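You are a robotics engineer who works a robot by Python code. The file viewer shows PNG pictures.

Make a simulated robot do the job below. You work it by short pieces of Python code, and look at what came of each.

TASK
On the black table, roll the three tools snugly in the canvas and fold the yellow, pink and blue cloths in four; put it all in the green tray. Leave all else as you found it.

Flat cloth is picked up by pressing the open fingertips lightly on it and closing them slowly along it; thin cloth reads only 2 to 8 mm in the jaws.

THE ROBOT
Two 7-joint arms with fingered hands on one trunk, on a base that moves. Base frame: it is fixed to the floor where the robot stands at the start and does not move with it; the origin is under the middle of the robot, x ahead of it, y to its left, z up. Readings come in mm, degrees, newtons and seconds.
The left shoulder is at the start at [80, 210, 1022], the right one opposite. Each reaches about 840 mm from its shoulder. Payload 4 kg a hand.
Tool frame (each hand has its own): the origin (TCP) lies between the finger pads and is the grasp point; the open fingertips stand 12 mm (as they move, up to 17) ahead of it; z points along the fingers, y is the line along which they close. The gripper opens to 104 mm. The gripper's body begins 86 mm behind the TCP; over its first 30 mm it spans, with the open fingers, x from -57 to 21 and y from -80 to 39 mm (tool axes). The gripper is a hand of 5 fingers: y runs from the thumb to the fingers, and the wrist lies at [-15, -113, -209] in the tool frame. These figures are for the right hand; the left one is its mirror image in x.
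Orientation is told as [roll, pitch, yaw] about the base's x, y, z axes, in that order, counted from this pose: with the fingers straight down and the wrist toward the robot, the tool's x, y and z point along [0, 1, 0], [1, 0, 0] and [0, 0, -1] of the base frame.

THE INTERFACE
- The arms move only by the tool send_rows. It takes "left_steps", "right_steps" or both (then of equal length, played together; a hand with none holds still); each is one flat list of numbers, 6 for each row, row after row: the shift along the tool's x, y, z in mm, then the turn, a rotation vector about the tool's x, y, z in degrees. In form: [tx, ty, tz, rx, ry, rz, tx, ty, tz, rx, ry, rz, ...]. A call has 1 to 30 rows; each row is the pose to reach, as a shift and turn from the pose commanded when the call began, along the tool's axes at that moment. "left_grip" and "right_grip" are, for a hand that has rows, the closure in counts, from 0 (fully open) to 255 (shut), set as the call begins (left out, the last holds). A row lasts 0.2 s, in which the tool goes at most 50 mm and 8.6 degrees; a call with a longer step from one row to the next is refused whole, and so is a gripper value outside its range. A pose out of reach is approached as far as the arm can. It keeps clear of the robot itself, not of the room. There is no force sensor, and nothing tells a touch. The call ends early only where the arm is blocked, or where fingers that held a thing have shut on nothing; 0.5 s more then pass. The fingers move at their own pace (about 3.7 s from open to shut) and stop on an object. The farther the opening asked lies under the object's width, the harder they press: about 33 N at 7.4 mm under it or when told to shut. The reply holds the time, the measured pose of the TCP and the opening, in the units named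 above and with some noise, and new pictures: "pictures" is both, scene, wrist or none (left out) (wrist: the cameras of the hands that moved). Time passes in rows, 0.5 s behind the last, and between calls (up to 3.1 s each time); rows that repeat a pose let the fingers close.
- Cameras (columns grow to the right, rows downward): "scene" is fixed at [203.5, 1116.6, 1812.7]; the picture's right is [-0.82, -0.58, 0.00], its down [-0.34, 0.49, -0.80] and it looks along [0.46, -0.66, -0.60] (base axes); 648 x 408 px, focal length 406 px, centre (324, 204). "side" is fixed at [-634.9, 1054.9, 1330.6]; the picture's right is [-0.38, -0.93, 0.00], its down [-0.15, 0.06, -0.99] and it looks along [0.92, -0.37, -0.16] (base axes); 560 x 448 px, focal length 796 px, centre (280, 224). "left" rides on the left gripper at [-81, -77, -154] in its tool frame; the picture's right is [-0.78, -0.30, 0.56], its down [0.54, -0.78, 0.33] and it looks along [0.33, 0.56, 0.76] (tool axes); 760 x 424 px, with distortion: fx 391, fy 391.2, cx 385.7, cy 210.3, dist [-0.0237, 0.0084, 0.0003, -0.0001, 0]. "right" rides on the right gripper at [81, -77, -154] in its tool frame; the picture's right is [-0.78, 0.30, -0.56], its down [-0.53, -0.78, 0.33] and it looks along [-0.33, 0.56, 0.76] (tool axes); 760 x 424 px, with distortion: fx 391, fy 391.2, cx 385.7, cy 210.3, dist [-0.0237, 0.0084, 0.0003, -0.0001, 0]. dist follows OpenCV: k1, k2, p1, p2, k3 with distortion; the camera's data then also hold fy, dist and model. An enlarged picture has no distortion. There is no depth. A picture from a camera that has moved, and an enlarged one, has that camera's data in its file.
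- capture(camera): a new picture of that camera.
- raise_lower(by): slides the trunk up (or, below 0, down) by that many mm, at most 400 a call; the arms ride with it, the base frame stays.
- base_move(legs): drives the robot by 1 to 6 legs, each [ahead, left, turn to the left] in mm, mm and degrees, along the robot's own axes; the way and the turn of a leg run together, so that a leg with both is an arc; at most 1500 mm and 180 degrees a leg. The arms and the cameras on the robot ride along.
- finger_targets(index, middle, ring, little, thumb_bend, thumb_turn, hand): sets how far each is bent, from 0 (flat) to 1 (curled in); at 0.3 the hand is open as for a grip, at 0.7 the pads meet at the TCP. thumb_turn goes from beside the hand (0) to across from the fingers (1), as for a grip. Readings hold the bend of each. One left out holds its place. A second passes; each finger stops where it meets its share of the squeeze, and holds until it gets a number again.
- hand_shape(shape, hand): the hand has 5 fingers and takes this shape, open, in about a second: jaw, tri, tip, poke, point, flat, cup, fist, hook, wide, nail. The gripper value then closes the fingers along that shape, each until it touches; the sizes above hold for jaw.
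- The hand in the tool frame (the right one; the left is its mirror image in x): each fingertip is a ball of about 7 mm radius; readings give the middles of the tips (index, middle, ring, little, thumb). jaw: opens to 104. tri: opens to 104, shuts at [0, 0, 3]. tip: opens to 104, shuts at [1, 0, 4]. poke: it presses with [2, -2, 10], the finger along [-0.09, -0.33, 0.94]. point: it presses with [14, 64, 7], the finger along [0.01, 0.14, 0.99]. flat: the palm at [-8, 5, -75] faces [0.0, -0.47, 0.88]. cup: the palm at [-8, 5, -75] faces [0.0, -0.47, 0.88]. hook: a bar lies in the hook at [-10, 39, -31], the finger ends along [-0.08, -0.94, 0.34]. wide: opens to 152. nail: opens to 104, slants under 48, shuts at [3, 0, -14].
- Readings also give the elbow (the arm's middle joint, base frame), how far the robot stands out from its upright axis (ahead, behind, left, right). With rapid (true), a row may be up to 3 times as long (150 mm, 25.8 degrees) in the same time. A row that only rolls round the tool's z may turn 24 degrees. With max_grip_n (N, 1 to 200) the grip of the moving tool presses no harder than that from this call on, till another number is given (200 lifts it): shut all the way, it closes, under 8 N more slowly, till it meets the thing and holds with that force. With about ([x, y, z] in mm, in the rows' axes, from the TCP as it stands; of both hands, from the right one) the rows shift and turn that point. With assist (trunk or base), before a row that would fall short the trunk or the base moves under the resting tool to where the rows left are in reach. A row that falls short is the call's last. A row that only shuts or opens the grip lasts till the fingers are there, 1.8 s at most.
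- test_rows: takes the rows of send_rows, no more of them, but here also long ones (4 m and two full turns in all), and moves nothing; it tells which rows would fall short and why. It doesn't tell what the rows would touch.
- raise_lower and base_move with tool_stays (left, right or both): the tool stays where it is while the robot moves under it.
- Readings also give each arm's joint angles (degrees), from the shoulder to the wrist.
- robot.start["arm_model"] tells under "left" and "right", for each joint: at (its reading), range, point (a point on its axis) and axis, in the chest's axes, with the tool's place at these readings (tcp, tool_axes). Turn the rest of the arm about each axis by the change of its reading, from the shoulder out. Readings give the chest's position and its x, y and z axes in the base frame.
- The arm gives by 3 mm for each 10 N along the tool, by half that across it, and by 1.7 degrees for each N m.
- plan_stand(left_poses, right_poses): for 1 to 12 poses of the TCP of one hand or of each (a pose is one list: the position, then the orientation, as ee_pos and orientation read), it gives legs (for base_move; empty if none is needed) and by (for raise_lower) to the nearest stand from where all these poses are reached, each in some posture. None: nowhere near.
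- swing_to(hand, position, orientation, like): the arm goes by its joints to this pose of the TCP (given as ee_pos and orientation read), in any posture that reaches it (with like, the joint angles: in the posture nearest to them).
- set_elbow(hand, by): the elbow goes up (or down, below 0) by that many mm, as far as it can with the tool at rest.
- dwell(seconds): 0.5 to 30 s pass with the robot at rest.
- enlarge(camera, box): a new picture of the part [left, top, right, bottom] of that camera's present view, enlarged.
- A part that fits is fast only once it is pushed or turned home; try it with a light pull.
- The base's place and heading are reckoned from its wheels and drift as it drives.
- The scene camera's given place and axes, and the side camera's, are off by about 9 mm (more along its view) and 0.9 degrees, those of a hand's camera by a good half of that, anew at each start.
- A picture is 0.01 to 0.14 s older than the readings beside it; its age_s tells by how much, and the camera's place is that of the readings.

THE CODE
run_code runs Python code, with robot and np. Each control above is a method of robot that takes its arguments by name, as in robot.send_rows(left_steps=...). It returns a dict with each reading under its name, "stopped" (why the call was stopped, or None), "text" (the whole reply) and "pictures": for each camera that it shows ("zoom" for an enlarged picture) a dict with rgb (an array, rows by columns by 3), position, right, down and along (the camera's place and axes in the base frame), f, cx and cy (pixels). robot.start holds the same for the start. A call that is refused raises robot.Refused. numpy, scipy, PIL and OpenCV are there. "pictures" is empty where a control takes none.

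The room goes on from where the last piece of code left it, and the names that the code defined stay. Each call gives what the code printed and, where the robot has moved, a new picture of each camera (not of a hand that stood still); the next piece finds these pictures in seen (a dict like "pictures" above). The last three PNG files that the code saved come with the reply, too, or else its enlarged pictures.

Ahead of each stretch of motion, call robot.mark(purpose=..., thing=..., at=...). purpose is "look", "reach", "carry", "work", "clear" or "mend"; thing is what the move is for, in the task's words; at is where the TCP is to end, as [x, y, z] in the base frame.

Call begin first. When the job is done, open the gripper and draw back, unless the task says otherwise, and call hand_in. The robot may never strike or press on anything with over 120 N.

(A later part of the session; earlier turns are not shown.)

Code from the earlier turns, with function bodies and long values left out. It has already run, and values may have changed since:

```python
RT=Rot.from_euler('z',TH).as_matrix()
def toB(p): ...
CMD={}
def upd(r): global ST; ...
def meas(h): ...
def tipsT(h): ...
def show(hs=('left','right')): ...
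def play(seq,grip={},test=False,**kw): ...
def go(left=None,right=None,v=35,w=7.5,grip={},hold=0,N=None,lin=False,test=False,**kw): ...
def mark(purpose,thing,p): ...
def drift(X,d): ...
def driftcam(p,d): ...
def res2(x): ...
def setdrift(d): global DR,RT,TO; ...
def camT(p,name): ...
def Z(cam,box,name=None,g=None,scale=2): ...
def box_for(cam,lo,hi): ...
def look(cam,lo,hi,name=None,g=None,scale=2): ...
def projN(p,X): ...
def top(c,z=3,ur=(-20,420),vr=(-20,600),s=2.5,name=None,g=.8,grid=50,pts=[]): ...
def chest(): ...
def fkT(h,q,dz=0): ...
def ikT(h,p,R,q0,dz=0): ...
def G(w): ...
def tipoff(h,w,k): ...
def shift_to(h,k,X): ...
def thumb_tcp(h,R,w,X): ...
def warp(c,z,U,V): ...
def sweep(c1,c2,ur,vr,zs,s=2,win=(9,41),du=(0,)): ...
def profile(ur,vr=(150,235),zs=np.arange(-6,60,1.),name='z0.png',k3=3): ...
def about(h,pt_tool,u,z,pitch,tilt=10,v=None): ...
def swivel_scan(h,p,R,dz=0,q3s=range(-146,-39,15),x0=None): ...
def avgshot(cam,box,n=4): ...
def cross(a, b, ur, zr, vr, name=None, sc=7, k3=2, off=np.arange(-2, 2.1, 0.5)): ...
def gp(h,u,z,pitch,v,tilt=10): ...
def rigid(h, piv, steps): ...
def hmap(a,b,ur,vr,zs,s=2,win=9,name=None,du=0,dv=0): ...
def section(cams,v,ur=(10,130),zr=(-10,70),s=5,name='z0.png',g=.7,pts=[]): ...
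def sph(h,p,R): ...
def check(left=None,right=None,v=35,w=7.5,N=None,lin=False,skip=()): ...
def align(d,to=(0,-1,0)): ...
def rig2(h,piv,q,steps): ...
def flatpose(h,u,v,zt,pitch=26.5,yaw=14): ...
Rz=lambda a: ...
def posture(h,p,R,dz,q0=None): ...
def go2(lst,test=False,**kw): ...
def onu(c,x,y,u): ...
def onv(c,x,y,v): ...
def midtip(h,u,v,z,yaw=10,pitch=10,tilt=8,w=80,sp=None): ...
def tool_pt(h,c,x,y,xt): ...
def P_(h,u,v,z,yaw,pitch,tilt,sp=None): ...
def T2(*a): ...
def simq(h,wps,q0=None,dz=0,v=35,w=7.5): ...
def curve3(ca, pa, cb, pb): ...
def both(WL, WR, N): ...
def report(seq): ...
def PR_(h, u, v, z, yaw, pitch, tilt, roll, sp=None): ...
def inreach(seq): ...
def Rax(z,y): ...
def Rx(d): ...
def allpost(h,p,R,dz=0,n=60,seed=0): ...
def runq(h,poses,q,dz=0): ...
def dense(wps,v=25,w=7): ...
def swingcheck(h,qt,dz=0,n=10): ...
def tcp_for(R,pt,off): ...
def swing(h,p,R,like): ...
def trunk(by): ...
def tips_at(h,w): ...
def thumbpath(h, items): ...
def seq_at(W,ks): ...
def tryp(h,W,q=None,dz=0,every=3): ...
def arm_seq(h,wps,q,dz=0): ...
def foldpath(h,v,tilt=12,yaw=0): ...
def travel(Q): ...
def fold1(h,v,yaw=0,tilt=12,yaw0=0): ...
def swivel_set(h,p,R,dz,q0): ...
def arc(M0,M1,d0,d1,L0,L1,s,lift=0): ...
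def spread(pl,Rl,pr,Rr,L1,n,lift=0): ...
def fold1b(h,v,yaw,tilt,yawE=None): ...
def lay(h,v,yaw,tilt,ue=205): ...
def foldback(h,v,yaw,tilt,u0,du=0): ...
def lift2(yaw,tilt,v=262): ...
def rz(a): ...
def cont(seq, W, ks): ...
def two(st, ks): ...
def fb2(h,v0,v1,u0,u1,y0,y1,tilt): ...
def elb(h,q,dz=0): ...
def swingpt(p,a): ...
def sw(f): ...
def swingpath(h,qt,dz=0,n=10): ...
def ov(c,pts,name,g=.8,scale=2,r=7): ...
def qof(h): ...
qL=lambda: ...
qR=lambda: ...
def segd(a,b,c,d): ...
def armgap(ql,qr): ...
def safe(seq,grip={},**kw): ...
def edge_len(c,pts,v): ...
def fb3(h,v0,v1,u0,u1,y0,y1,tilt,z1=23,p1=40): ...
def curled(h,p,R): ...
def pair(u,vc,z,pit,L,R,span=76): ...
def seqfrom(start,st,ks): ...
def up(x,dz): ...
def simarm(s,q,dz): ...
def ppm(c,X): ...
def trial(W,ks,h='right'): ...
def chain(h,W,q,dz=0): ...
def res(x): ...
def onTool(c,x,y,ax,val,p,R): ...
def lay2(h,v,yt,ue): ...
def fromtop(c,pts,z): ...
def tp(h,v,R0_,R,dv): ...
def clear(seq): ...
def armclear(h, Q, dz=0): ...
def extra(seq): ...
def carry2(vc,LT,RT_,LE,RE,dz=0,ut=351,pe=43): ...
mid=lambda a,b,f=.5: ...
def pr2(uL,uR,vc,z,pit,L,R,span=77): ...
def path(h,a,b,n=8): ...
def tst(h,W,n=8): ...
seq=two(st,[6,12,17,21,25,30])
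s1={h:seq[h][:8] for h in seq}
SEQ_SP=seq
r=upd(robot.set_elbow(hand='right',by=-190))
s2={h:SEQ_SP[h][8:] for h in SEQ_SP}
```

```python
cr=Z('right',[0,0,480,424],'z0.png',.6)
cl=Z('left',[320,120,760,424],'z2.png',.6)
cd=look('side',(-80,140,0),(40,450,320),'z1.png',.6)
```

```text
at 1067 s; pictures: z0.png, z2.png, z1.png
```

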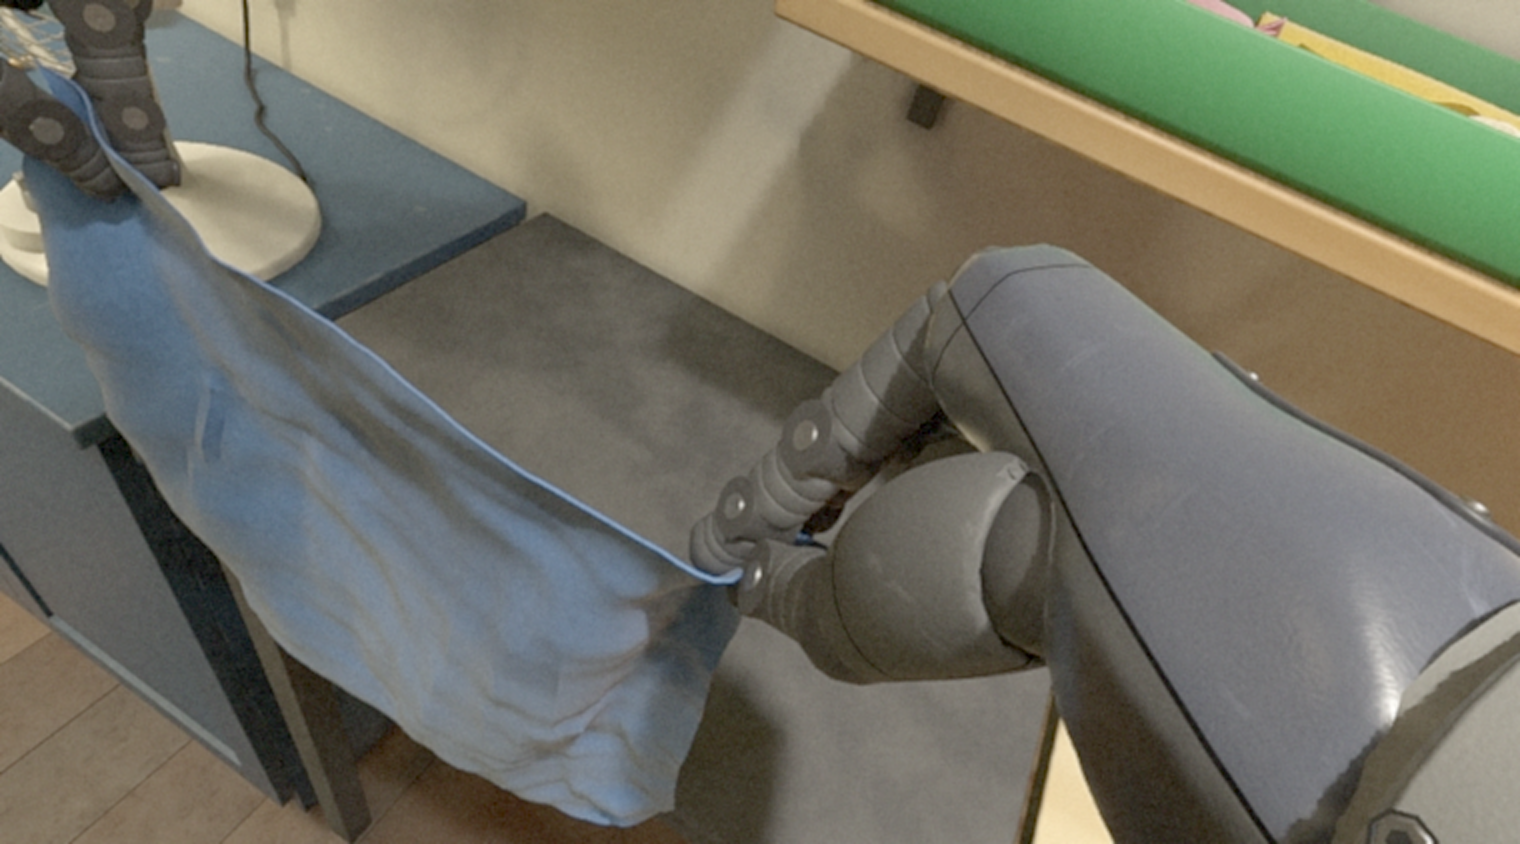

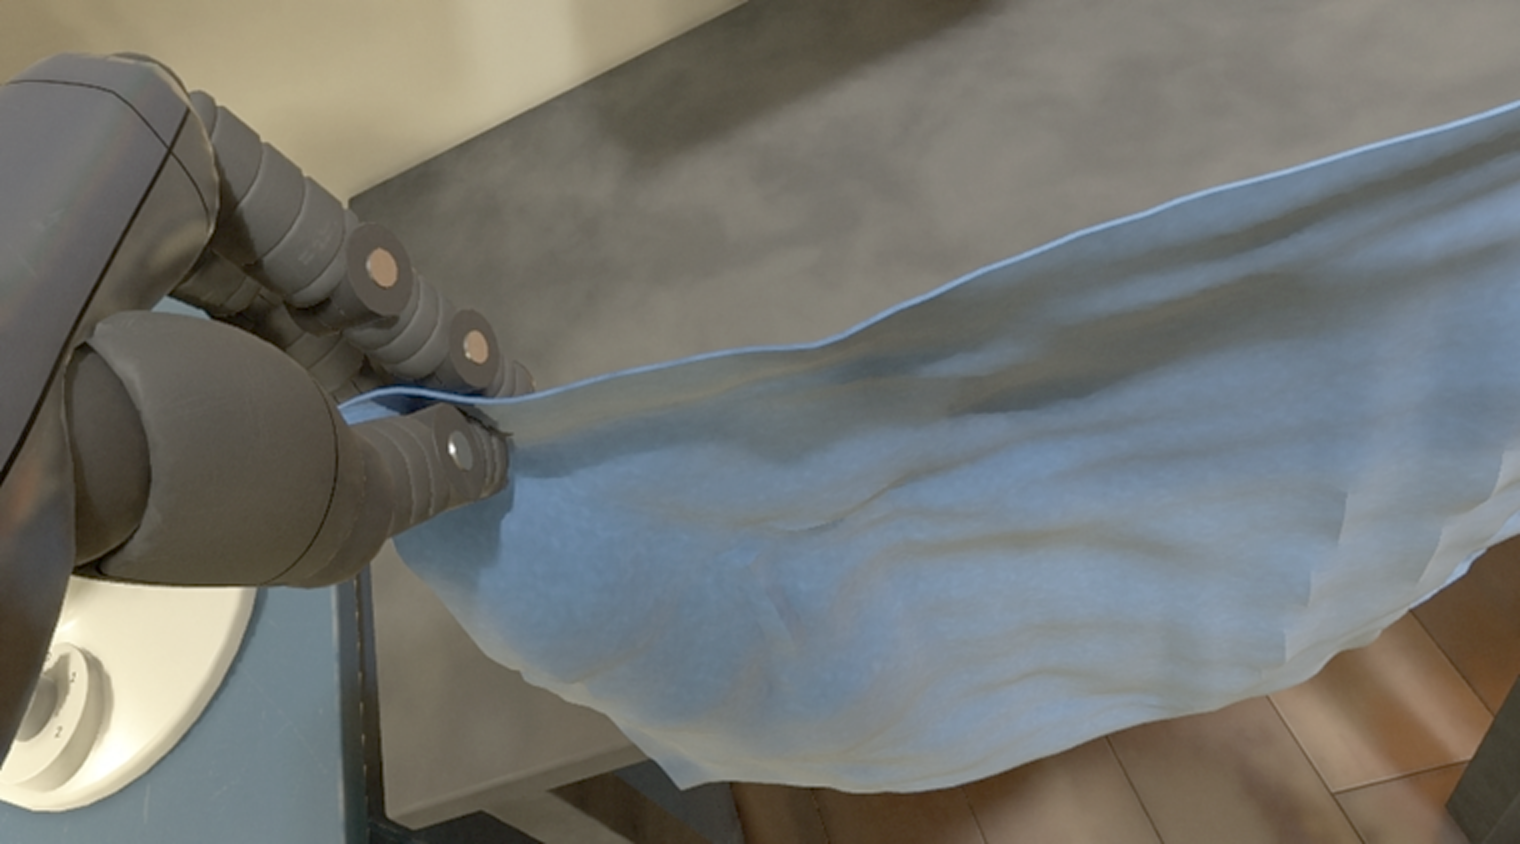

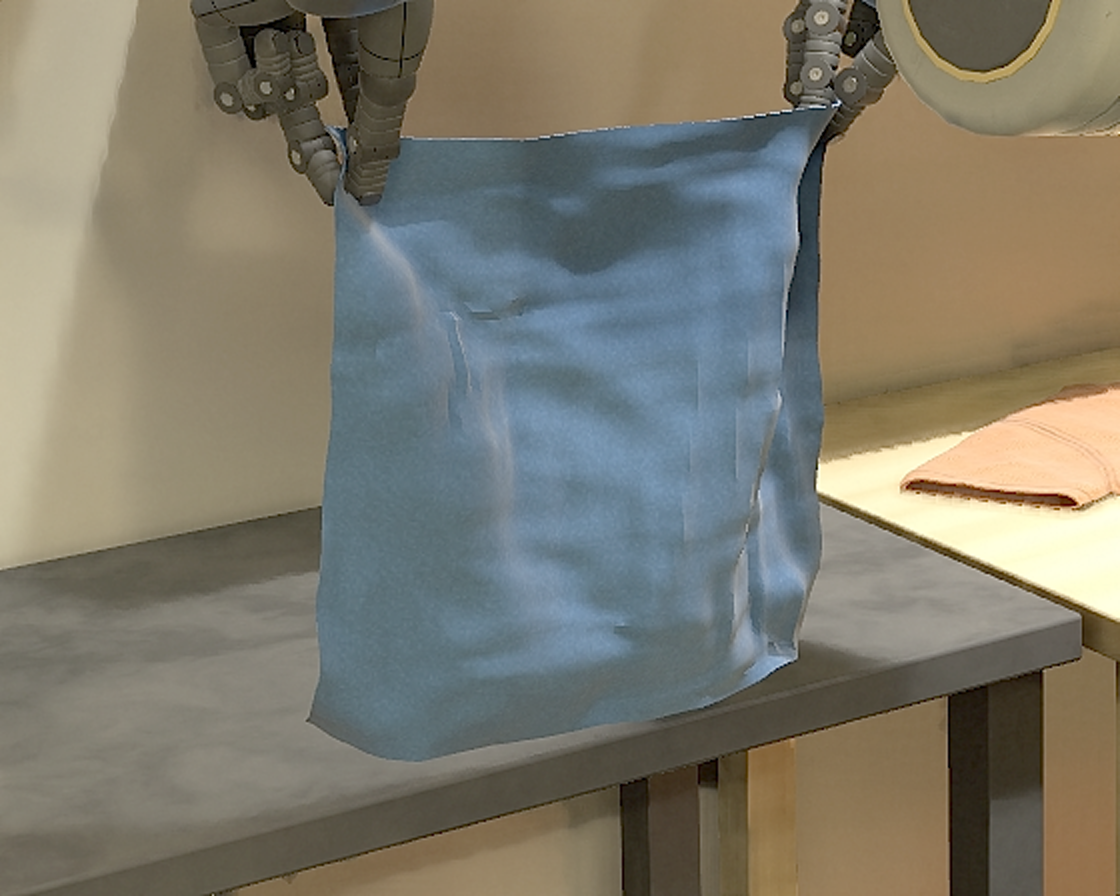

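```python
hem_r=[(740,577),(715,579),(690,572),(620,527),(520,470),(440,410),(380,360),(330,322),(260,282),(215,260),(160,192),(110,150),(92,110),(70,82),(40,68)]
hem_d=[(838,103),(800,109),(720,120),(640,126),(560,134),(520,139),(460,139),(402,137),(345,130),(333,127)]
Hh=curve3(cd,hem_d,cr,hem_r);print(Hh)
P=np.array(Hh)[:,:3];print(np.linalg.norm(np.diff(P,axis=0),axis=1).sum())
hem_l=[(340,405),(400,389),(470,398),(520,399),(620,373),(720,352),(820,345),(920,300),(1080,233),(1200,193),(1519,103)]
print(curve3(cd,hem_d[3:8],cl,hem_l))
print('BL',T2((cd,308,720),(cl,682,789)),'BR',T2((cd,797,658),(cr,673,810)))
print(tipsT('left')[[0,1,4]].round(),tipsT('right')[[0,1,4]].round())
```

```text
[[-55.1, 181.2, 288.6, 0.0], [-60.9, 205.1, 289.3, 0.1], [-61.2, 246.4, 289.2, 0.2], [-56.8, 283.1, 289.9, 0.1], [-56.0, 321.1, 290.9, 0.1], [-57.1, 340.1, 290.8, 0.2], [-51.0, 364.6, 293.0, 0.1], [-48.3, 389.0, 296.1, 0.0], [-40.6, 410.3, 300.3, 0.1], [-39.6, 414.9, 301.7, 0.1]]
237.96189527564852
[[-55.4, 282.3, 289.7, 0.1], [-55.0, 320.5, 290.6, 0.0], [-56.4, 340.1, 291.0, 0.2], [-50.0, 364.0, 292.7, 0.0], [-47.8, 388.8, 296.0, 0.1]]
BL (array([-40.4, 437.8,  59.1]), [2.3, 2.3]) BR (array([ -7.4, 176.4,  18.2]), [1.2, 1.2])
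[[-38. 396. 284.]
 [-40. 418. 280.]
 [-45. 405. 280.]] [[-49. 190. 285.]
 [-35. 180. 276.]
 [-44. 179. 279.]]
at 1067 s; pictures: none, as the robot has not moved
```

```python
bot_r=[(673,810),(645,820),(620,826),(590,823),(550,806),(500,787),(440,755),(380,710),(320,675),(270,640),(240,590),(200,535)]
bot_d=[(797,658),(775,668),(750,683),(720,698),(700,706),(650,718),(560,738),(480,750),(415,760),(360,745),(308,720)]
for x in curve3(cd,bot_d,cr,bot_r): print(x)
side_r=[(740,615),(715,670),(700,720),(680,770),(673,810)]
side_d=[(828,143),(820,200),(820,330),(822,420),(820,540),(808,610),(797,658)]
for x in curve3(cd,side_d,cr,side_r): print(x)
cs=look('scene',(-80,140,0),(20,260,200),'z0.png',.6)
```

```text
[-7.4, 176.4, 18.2, 1.2]
[-34.7, 204.7, 27.4, 0.1]
[-37.8, 220.2, 24.7, 0.1]
[-41.1, 238.2, 22.7, 0.0]
[-44.1, 250.8, 22.8, 0.1]
[-48.3, 278.8, 25.0, 0.0]
[-49.1, 324.1, 26.7, 0.1]
[-53.6, 364.6, 32.4, 0.1]
[-53.2, 394.3, 34.9, 0.0]
[-47.3, 416.0, 44.7, 0.0]
[-43.8, 436.9, 59.1, 0.0]
[-48.7, 180.1, 268.6, 2.2]
[-38.8, 180.4, 242.2, 0.0]
[-35.9, 179.3, 181.7, 0.1]
[-35.7, 178.5, 139.6, 0.0]
[-28.2, 175.3, 80.4, 0.1]
[-16.5, 175.6, 43.9, 1.0]
[-7.4, 176.4, 18.2, 1.2]
at 1067 s; pictures: z0.png
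```

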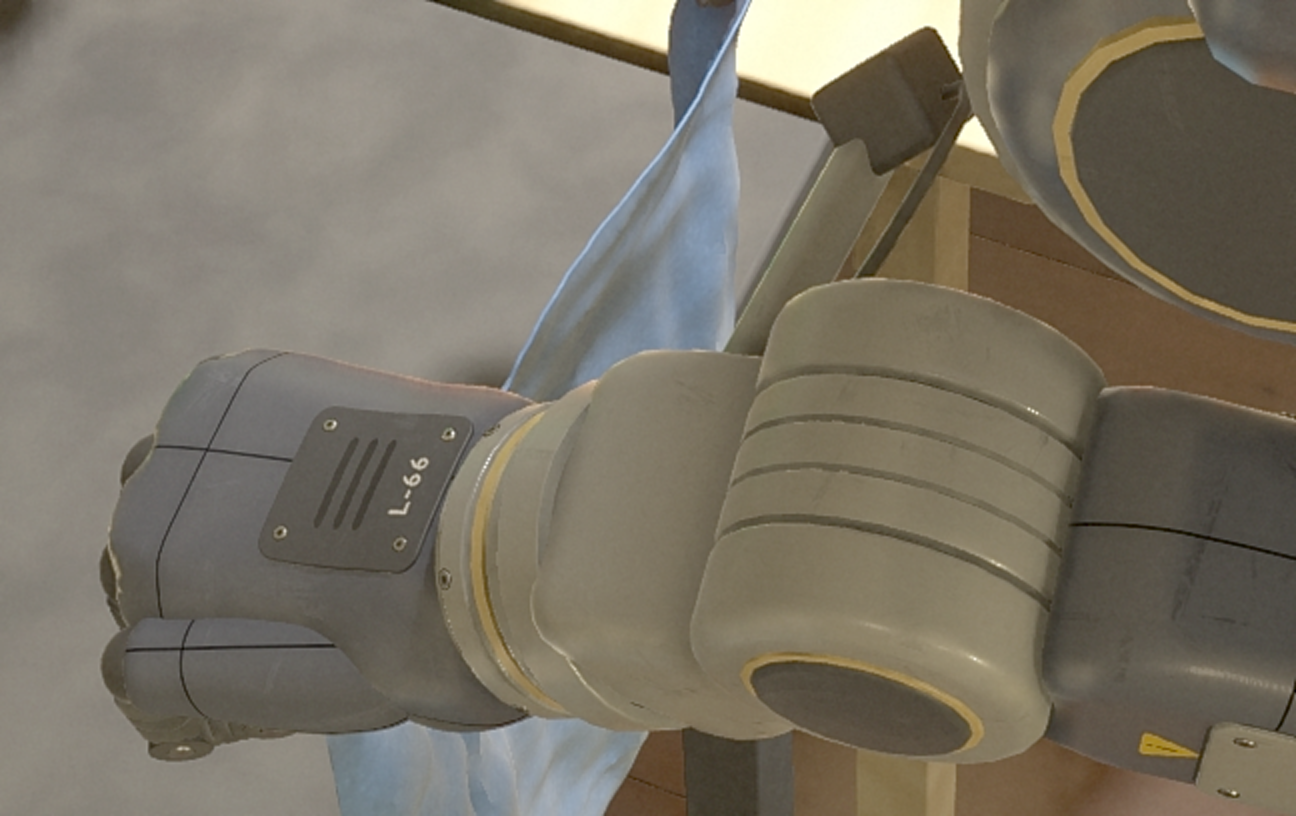

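```python
cs=look('scene',(-80,340,0),(20,470,200),'z0.png',.6)
cd2=look('side',(-80,380,0),(0,460,120),'z1.png',.6)
cl2=Z('left',[400,330,560,424],'z2.png',.6)
```

```text
at 1067 s; pictures: z0.png, z1.png, z2.png
```

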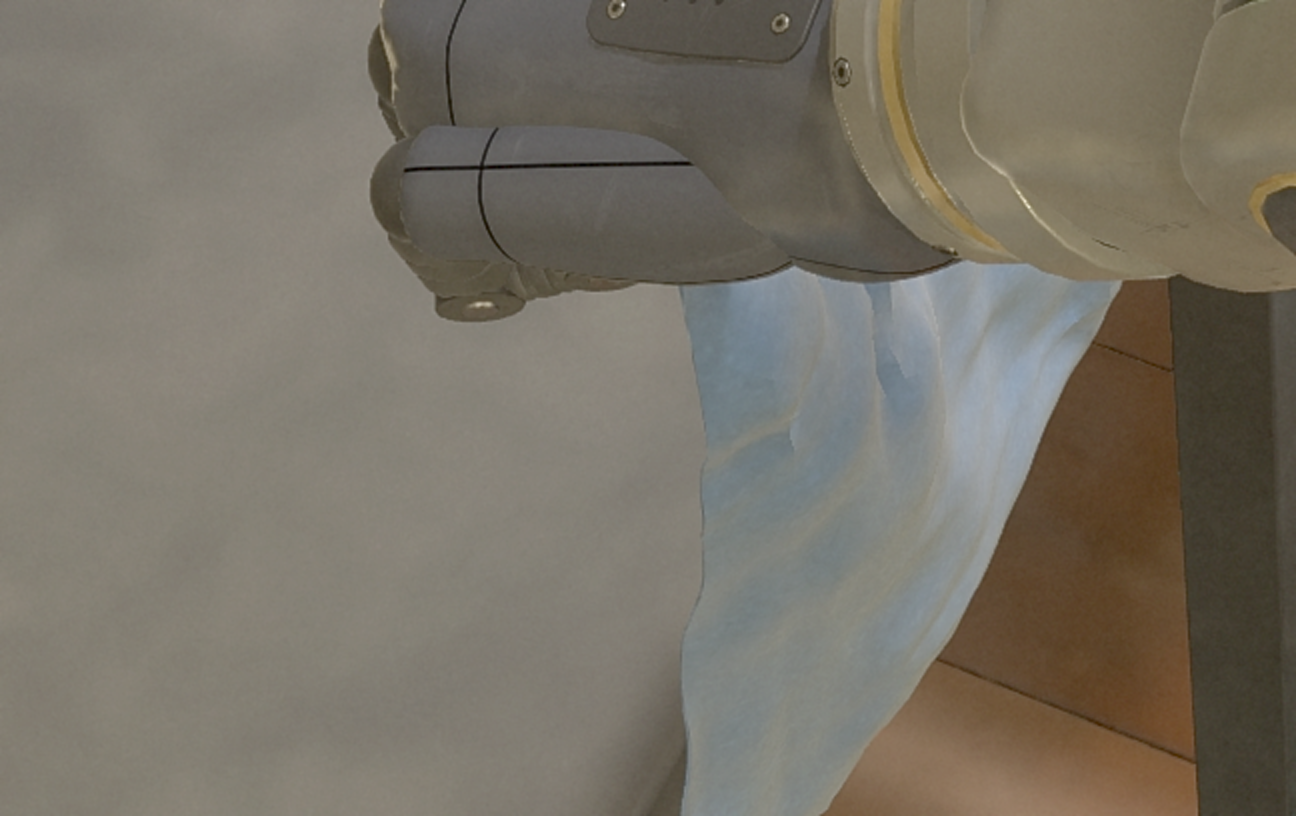

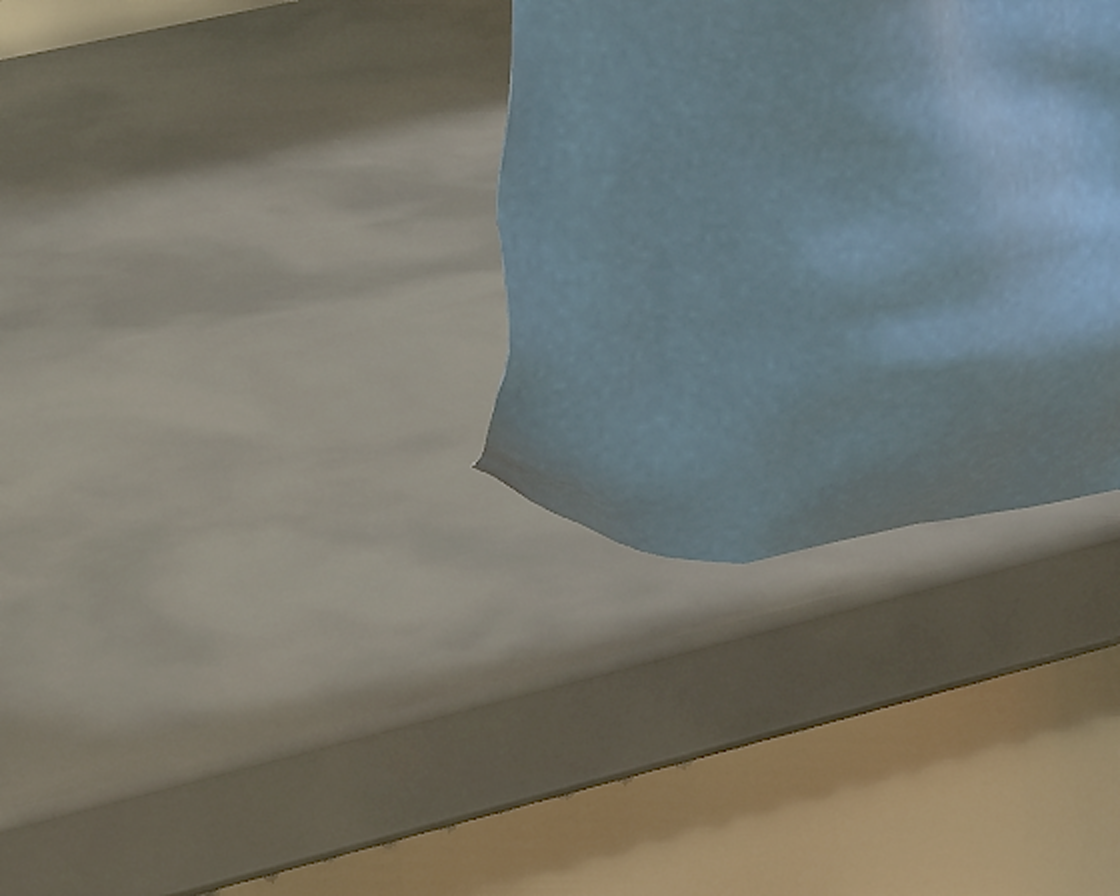

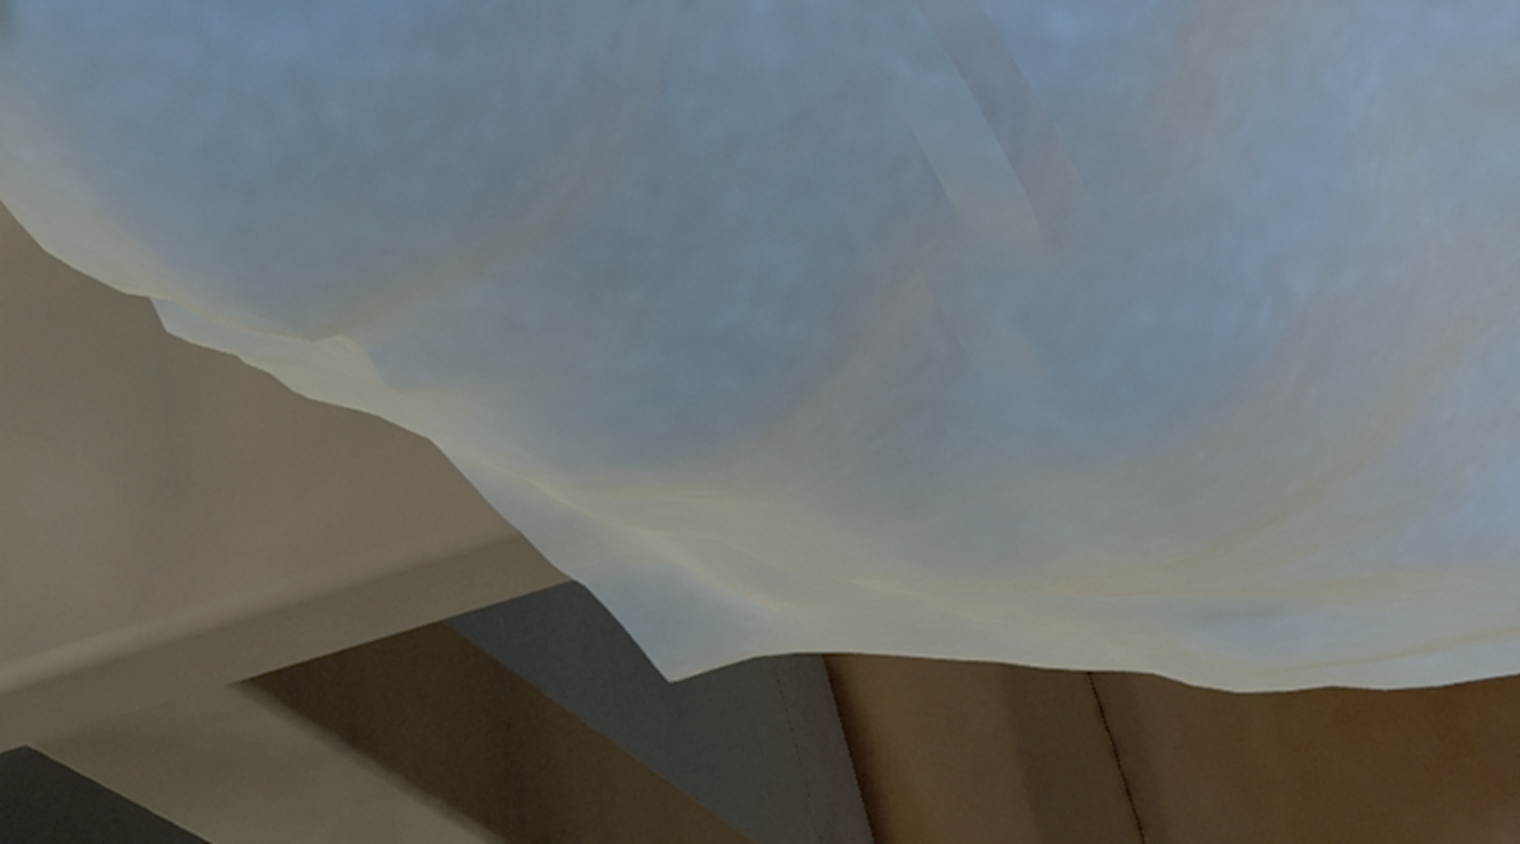

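```python
for a in [(473,465),(640,550),(745,563)]:
    for b in [(670,682),(430,437),(165,330)]:
        print(a,b,T2((cd2,*a),(cl2,*b)))
side_s=[(682,290),(705,440),(703,590),(683,640),(682,810)]
for x in curve3(cs,side_s,cd,[(335,200),(328,400),(322,520),(316,620),(320,680),(308,720)]): print(x)
ov(cs,[(np.array([-40,438,59.]),(255,0,0)),(np.array([-53,394,35.]),(0,255,0))],'z0.png',.6)
cr2=Z('right',[0,130,220,400],'z2.png',.6)
```

```text
(473, 465) (670, 682) (array([-40.1, 438.5,  58.9]), [2.0, 2.0])
(473, 465) (430, 437) (array([-20.6, 444.5,  60.8]), [17.1, 17.1])
(473, 465) (165, 330) (array([-16.8, 455.8,  71.2]), [32.1, 32.1])
(640, 550) (670, 682) (array([-47.2, 427.3,  48.8]), [18.0, 18.0])
(640, 550) (430, 437) (array([-29.4, 433.2,  52.8]), [33.4, 33.4])
(640, 550) (165, 330) (array([-27.4, 444.4,  65.3]), [48.3, 48.3])
(745, 563) (670, 682) (array([-53.5, 419.5,  50. ]), [26.9, 26.9])
(745, 563) (430, 437) (array([-36.9, 425.3,  55.1]), [42.2, 42.2])
(745, 563) (165, 330) (array([-35.9, 436.3,  68.6]), [56.7, 56.7])
[-53.8, 422.1, 269.2, 0.1]
[-57.4, 426.7, 233.6, 0.1]
[-53.2, 428.3, 185.4, 0.0]
[-46.4, 427.3, 162.2, 0.1]
[-42.3, 430.7, 104.6, 0.0]
at 1067 s; pictures: z0.png, z2.png
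```

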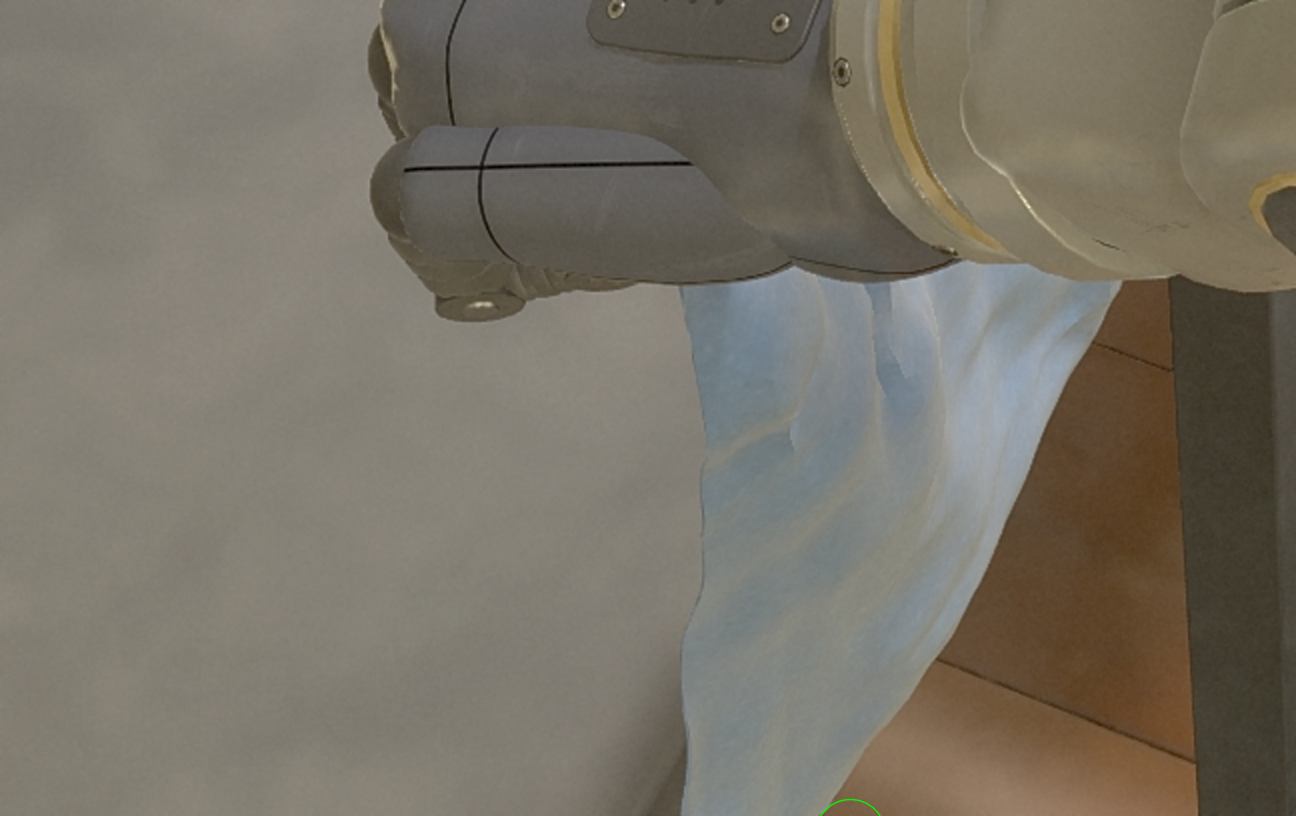

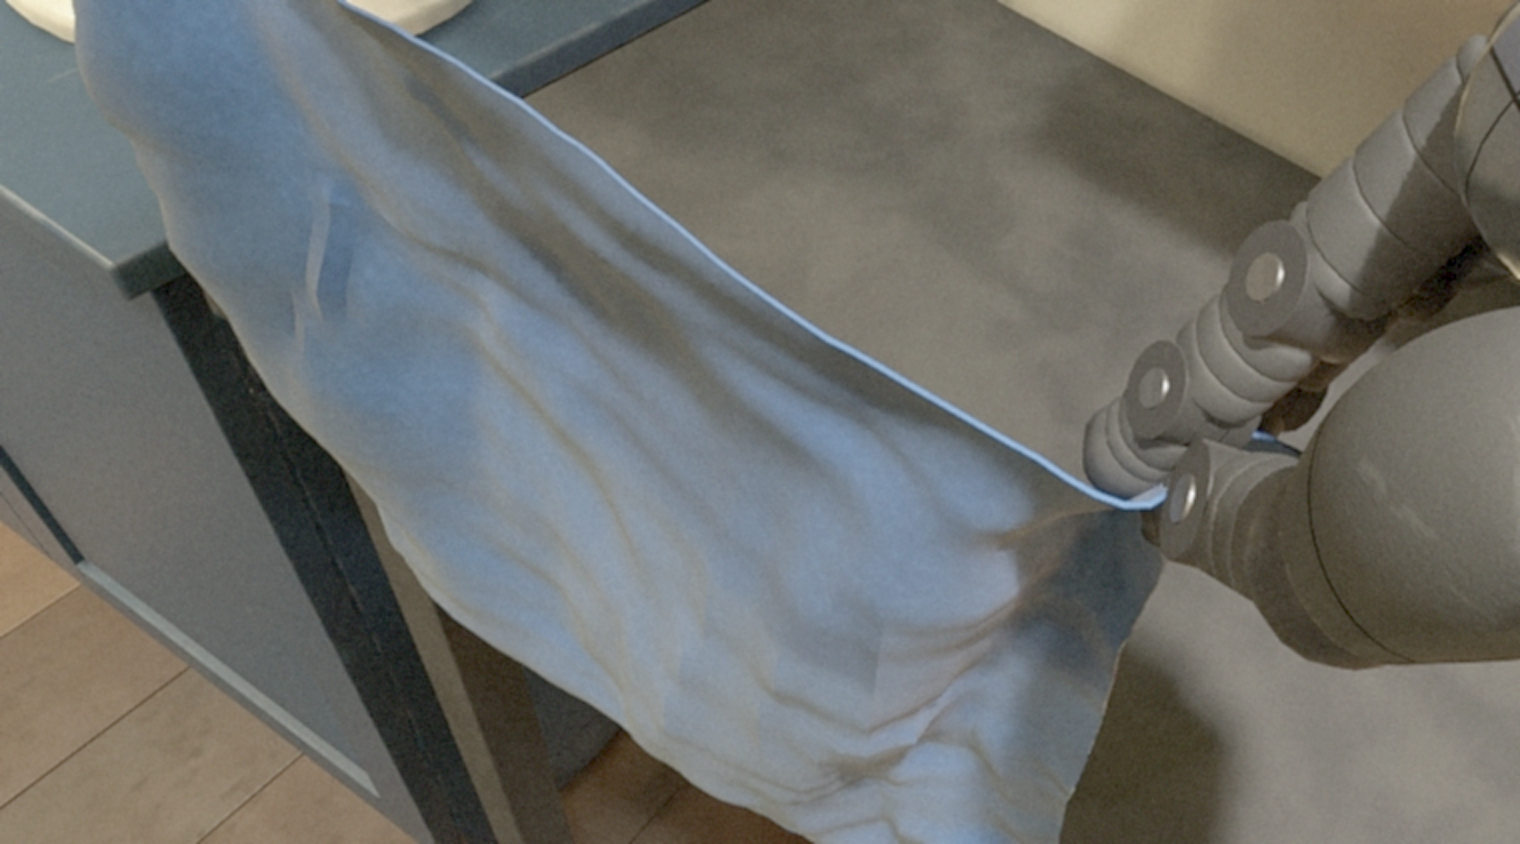

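```python
s0=two([(P_('left',-50,409,252,-6,14,10),P_('right',-53,182,250,6,14,23))],[4])
print(inreach(s0));q1=simarm(s0,{'left':qL(),'right':qR()},0)
# laying + folding back, simulated from the lowered trunk
sv={h:CMD[h] for h in CMD}
for h in CMD: CMD[h]=(toB(s0[h][-1][0]-[0,0,80]),RT@s0[h][-1][1])
seq=both(lay('left',409,-6,8,216),lay2('right',182,[(5,20),(4,16),(3,12),(3,10)],216),13)
full=cont(seq,{'left':fb3('left',409,409,229,4,-6,-6,8)[1:],'right':fb3('right',182,182,235,2,3,3,10)[1:]},[2,4,6,9,11,13])
report(full);simarm(full,q1,-80)
for h in CMD: CMD[h]=sv[h]
```

```text
True
   left (7, np.float64(0.0), 121, 3) [  1. -51.  10. 135.  25. -35. -10.] [-512.  402.  428.]
   right (14, np.float64(0.0), 340, 5) [-65. -38.   8. 129. -31. -46.  73.] [-348. -188.  377.]
rows 26 span 227 227 {'hands': (60, 25, (0, 0)), 'rtable': (44, 25, 8)}
   left (14, np.float64(0.0), 126, 10) [-16. -36.   6.  84.  18.  30.  -4.] [-453.  461.  292.]
   right (20, np.float64(0.0), 233, 16) [-73. -21.   2.  79. -95. -57. 128.] [-301. -129.  250.]
at 1067 s; pictures: scene, side
```

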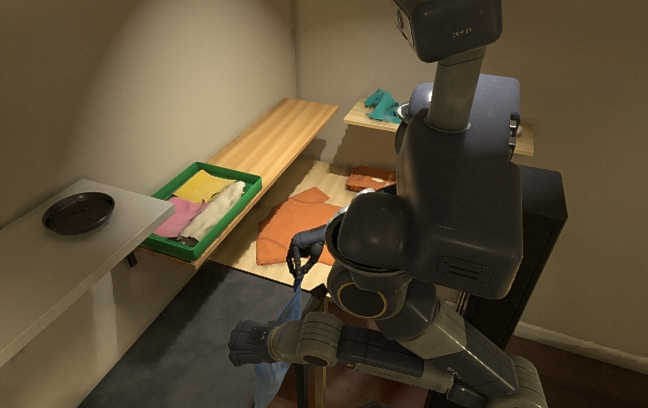

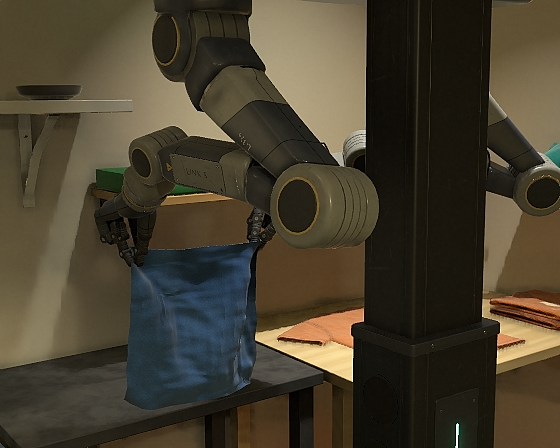

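```python
mark('work','blue cloth: lay it on the black table',(200,296,26))
safe(s0);trunk(-80)
seq=both(lay('left',409,-6,8,200),lay2('right',182,[(5,20),(4,16),(3,12),(3,10)],200),12);report(seq)
safe(seq);show()
cs=look('scene',(-40,130,-50),(240,460,30),'z0.png',.6)
cd=look('side',(-40,130,-70),(160,460,30),'z1.png',.6)
top(cs,0,(-60,260),(120,480),3,'z2.png',grid=20)
```

```text
rows 12 span 227 227 {'hands': (62, 11, (0, 0))}
left t 1073.4 pos [199.9 408.1  25.7] err [-0.1 -0.9 -0.3] rot err [-0.1  0.2  0.2] open 0.0 elbow [-258.  413.  222.] q [  2.   6.   2.  77.   9. -34.  -1.]
right t 1073.4 pos [199.8 181.1  26.8] err [-0.2 -0.9  0.8] rot err [ 0.  -0.1  0.3] open 0.0 elbow [-243.   50.  228.] q [-56.  14.  45.  71. -11. -31.  14.]
at 1074 s; pictures: scene, right, left, side, z0.png, z1.png, z2.png
```

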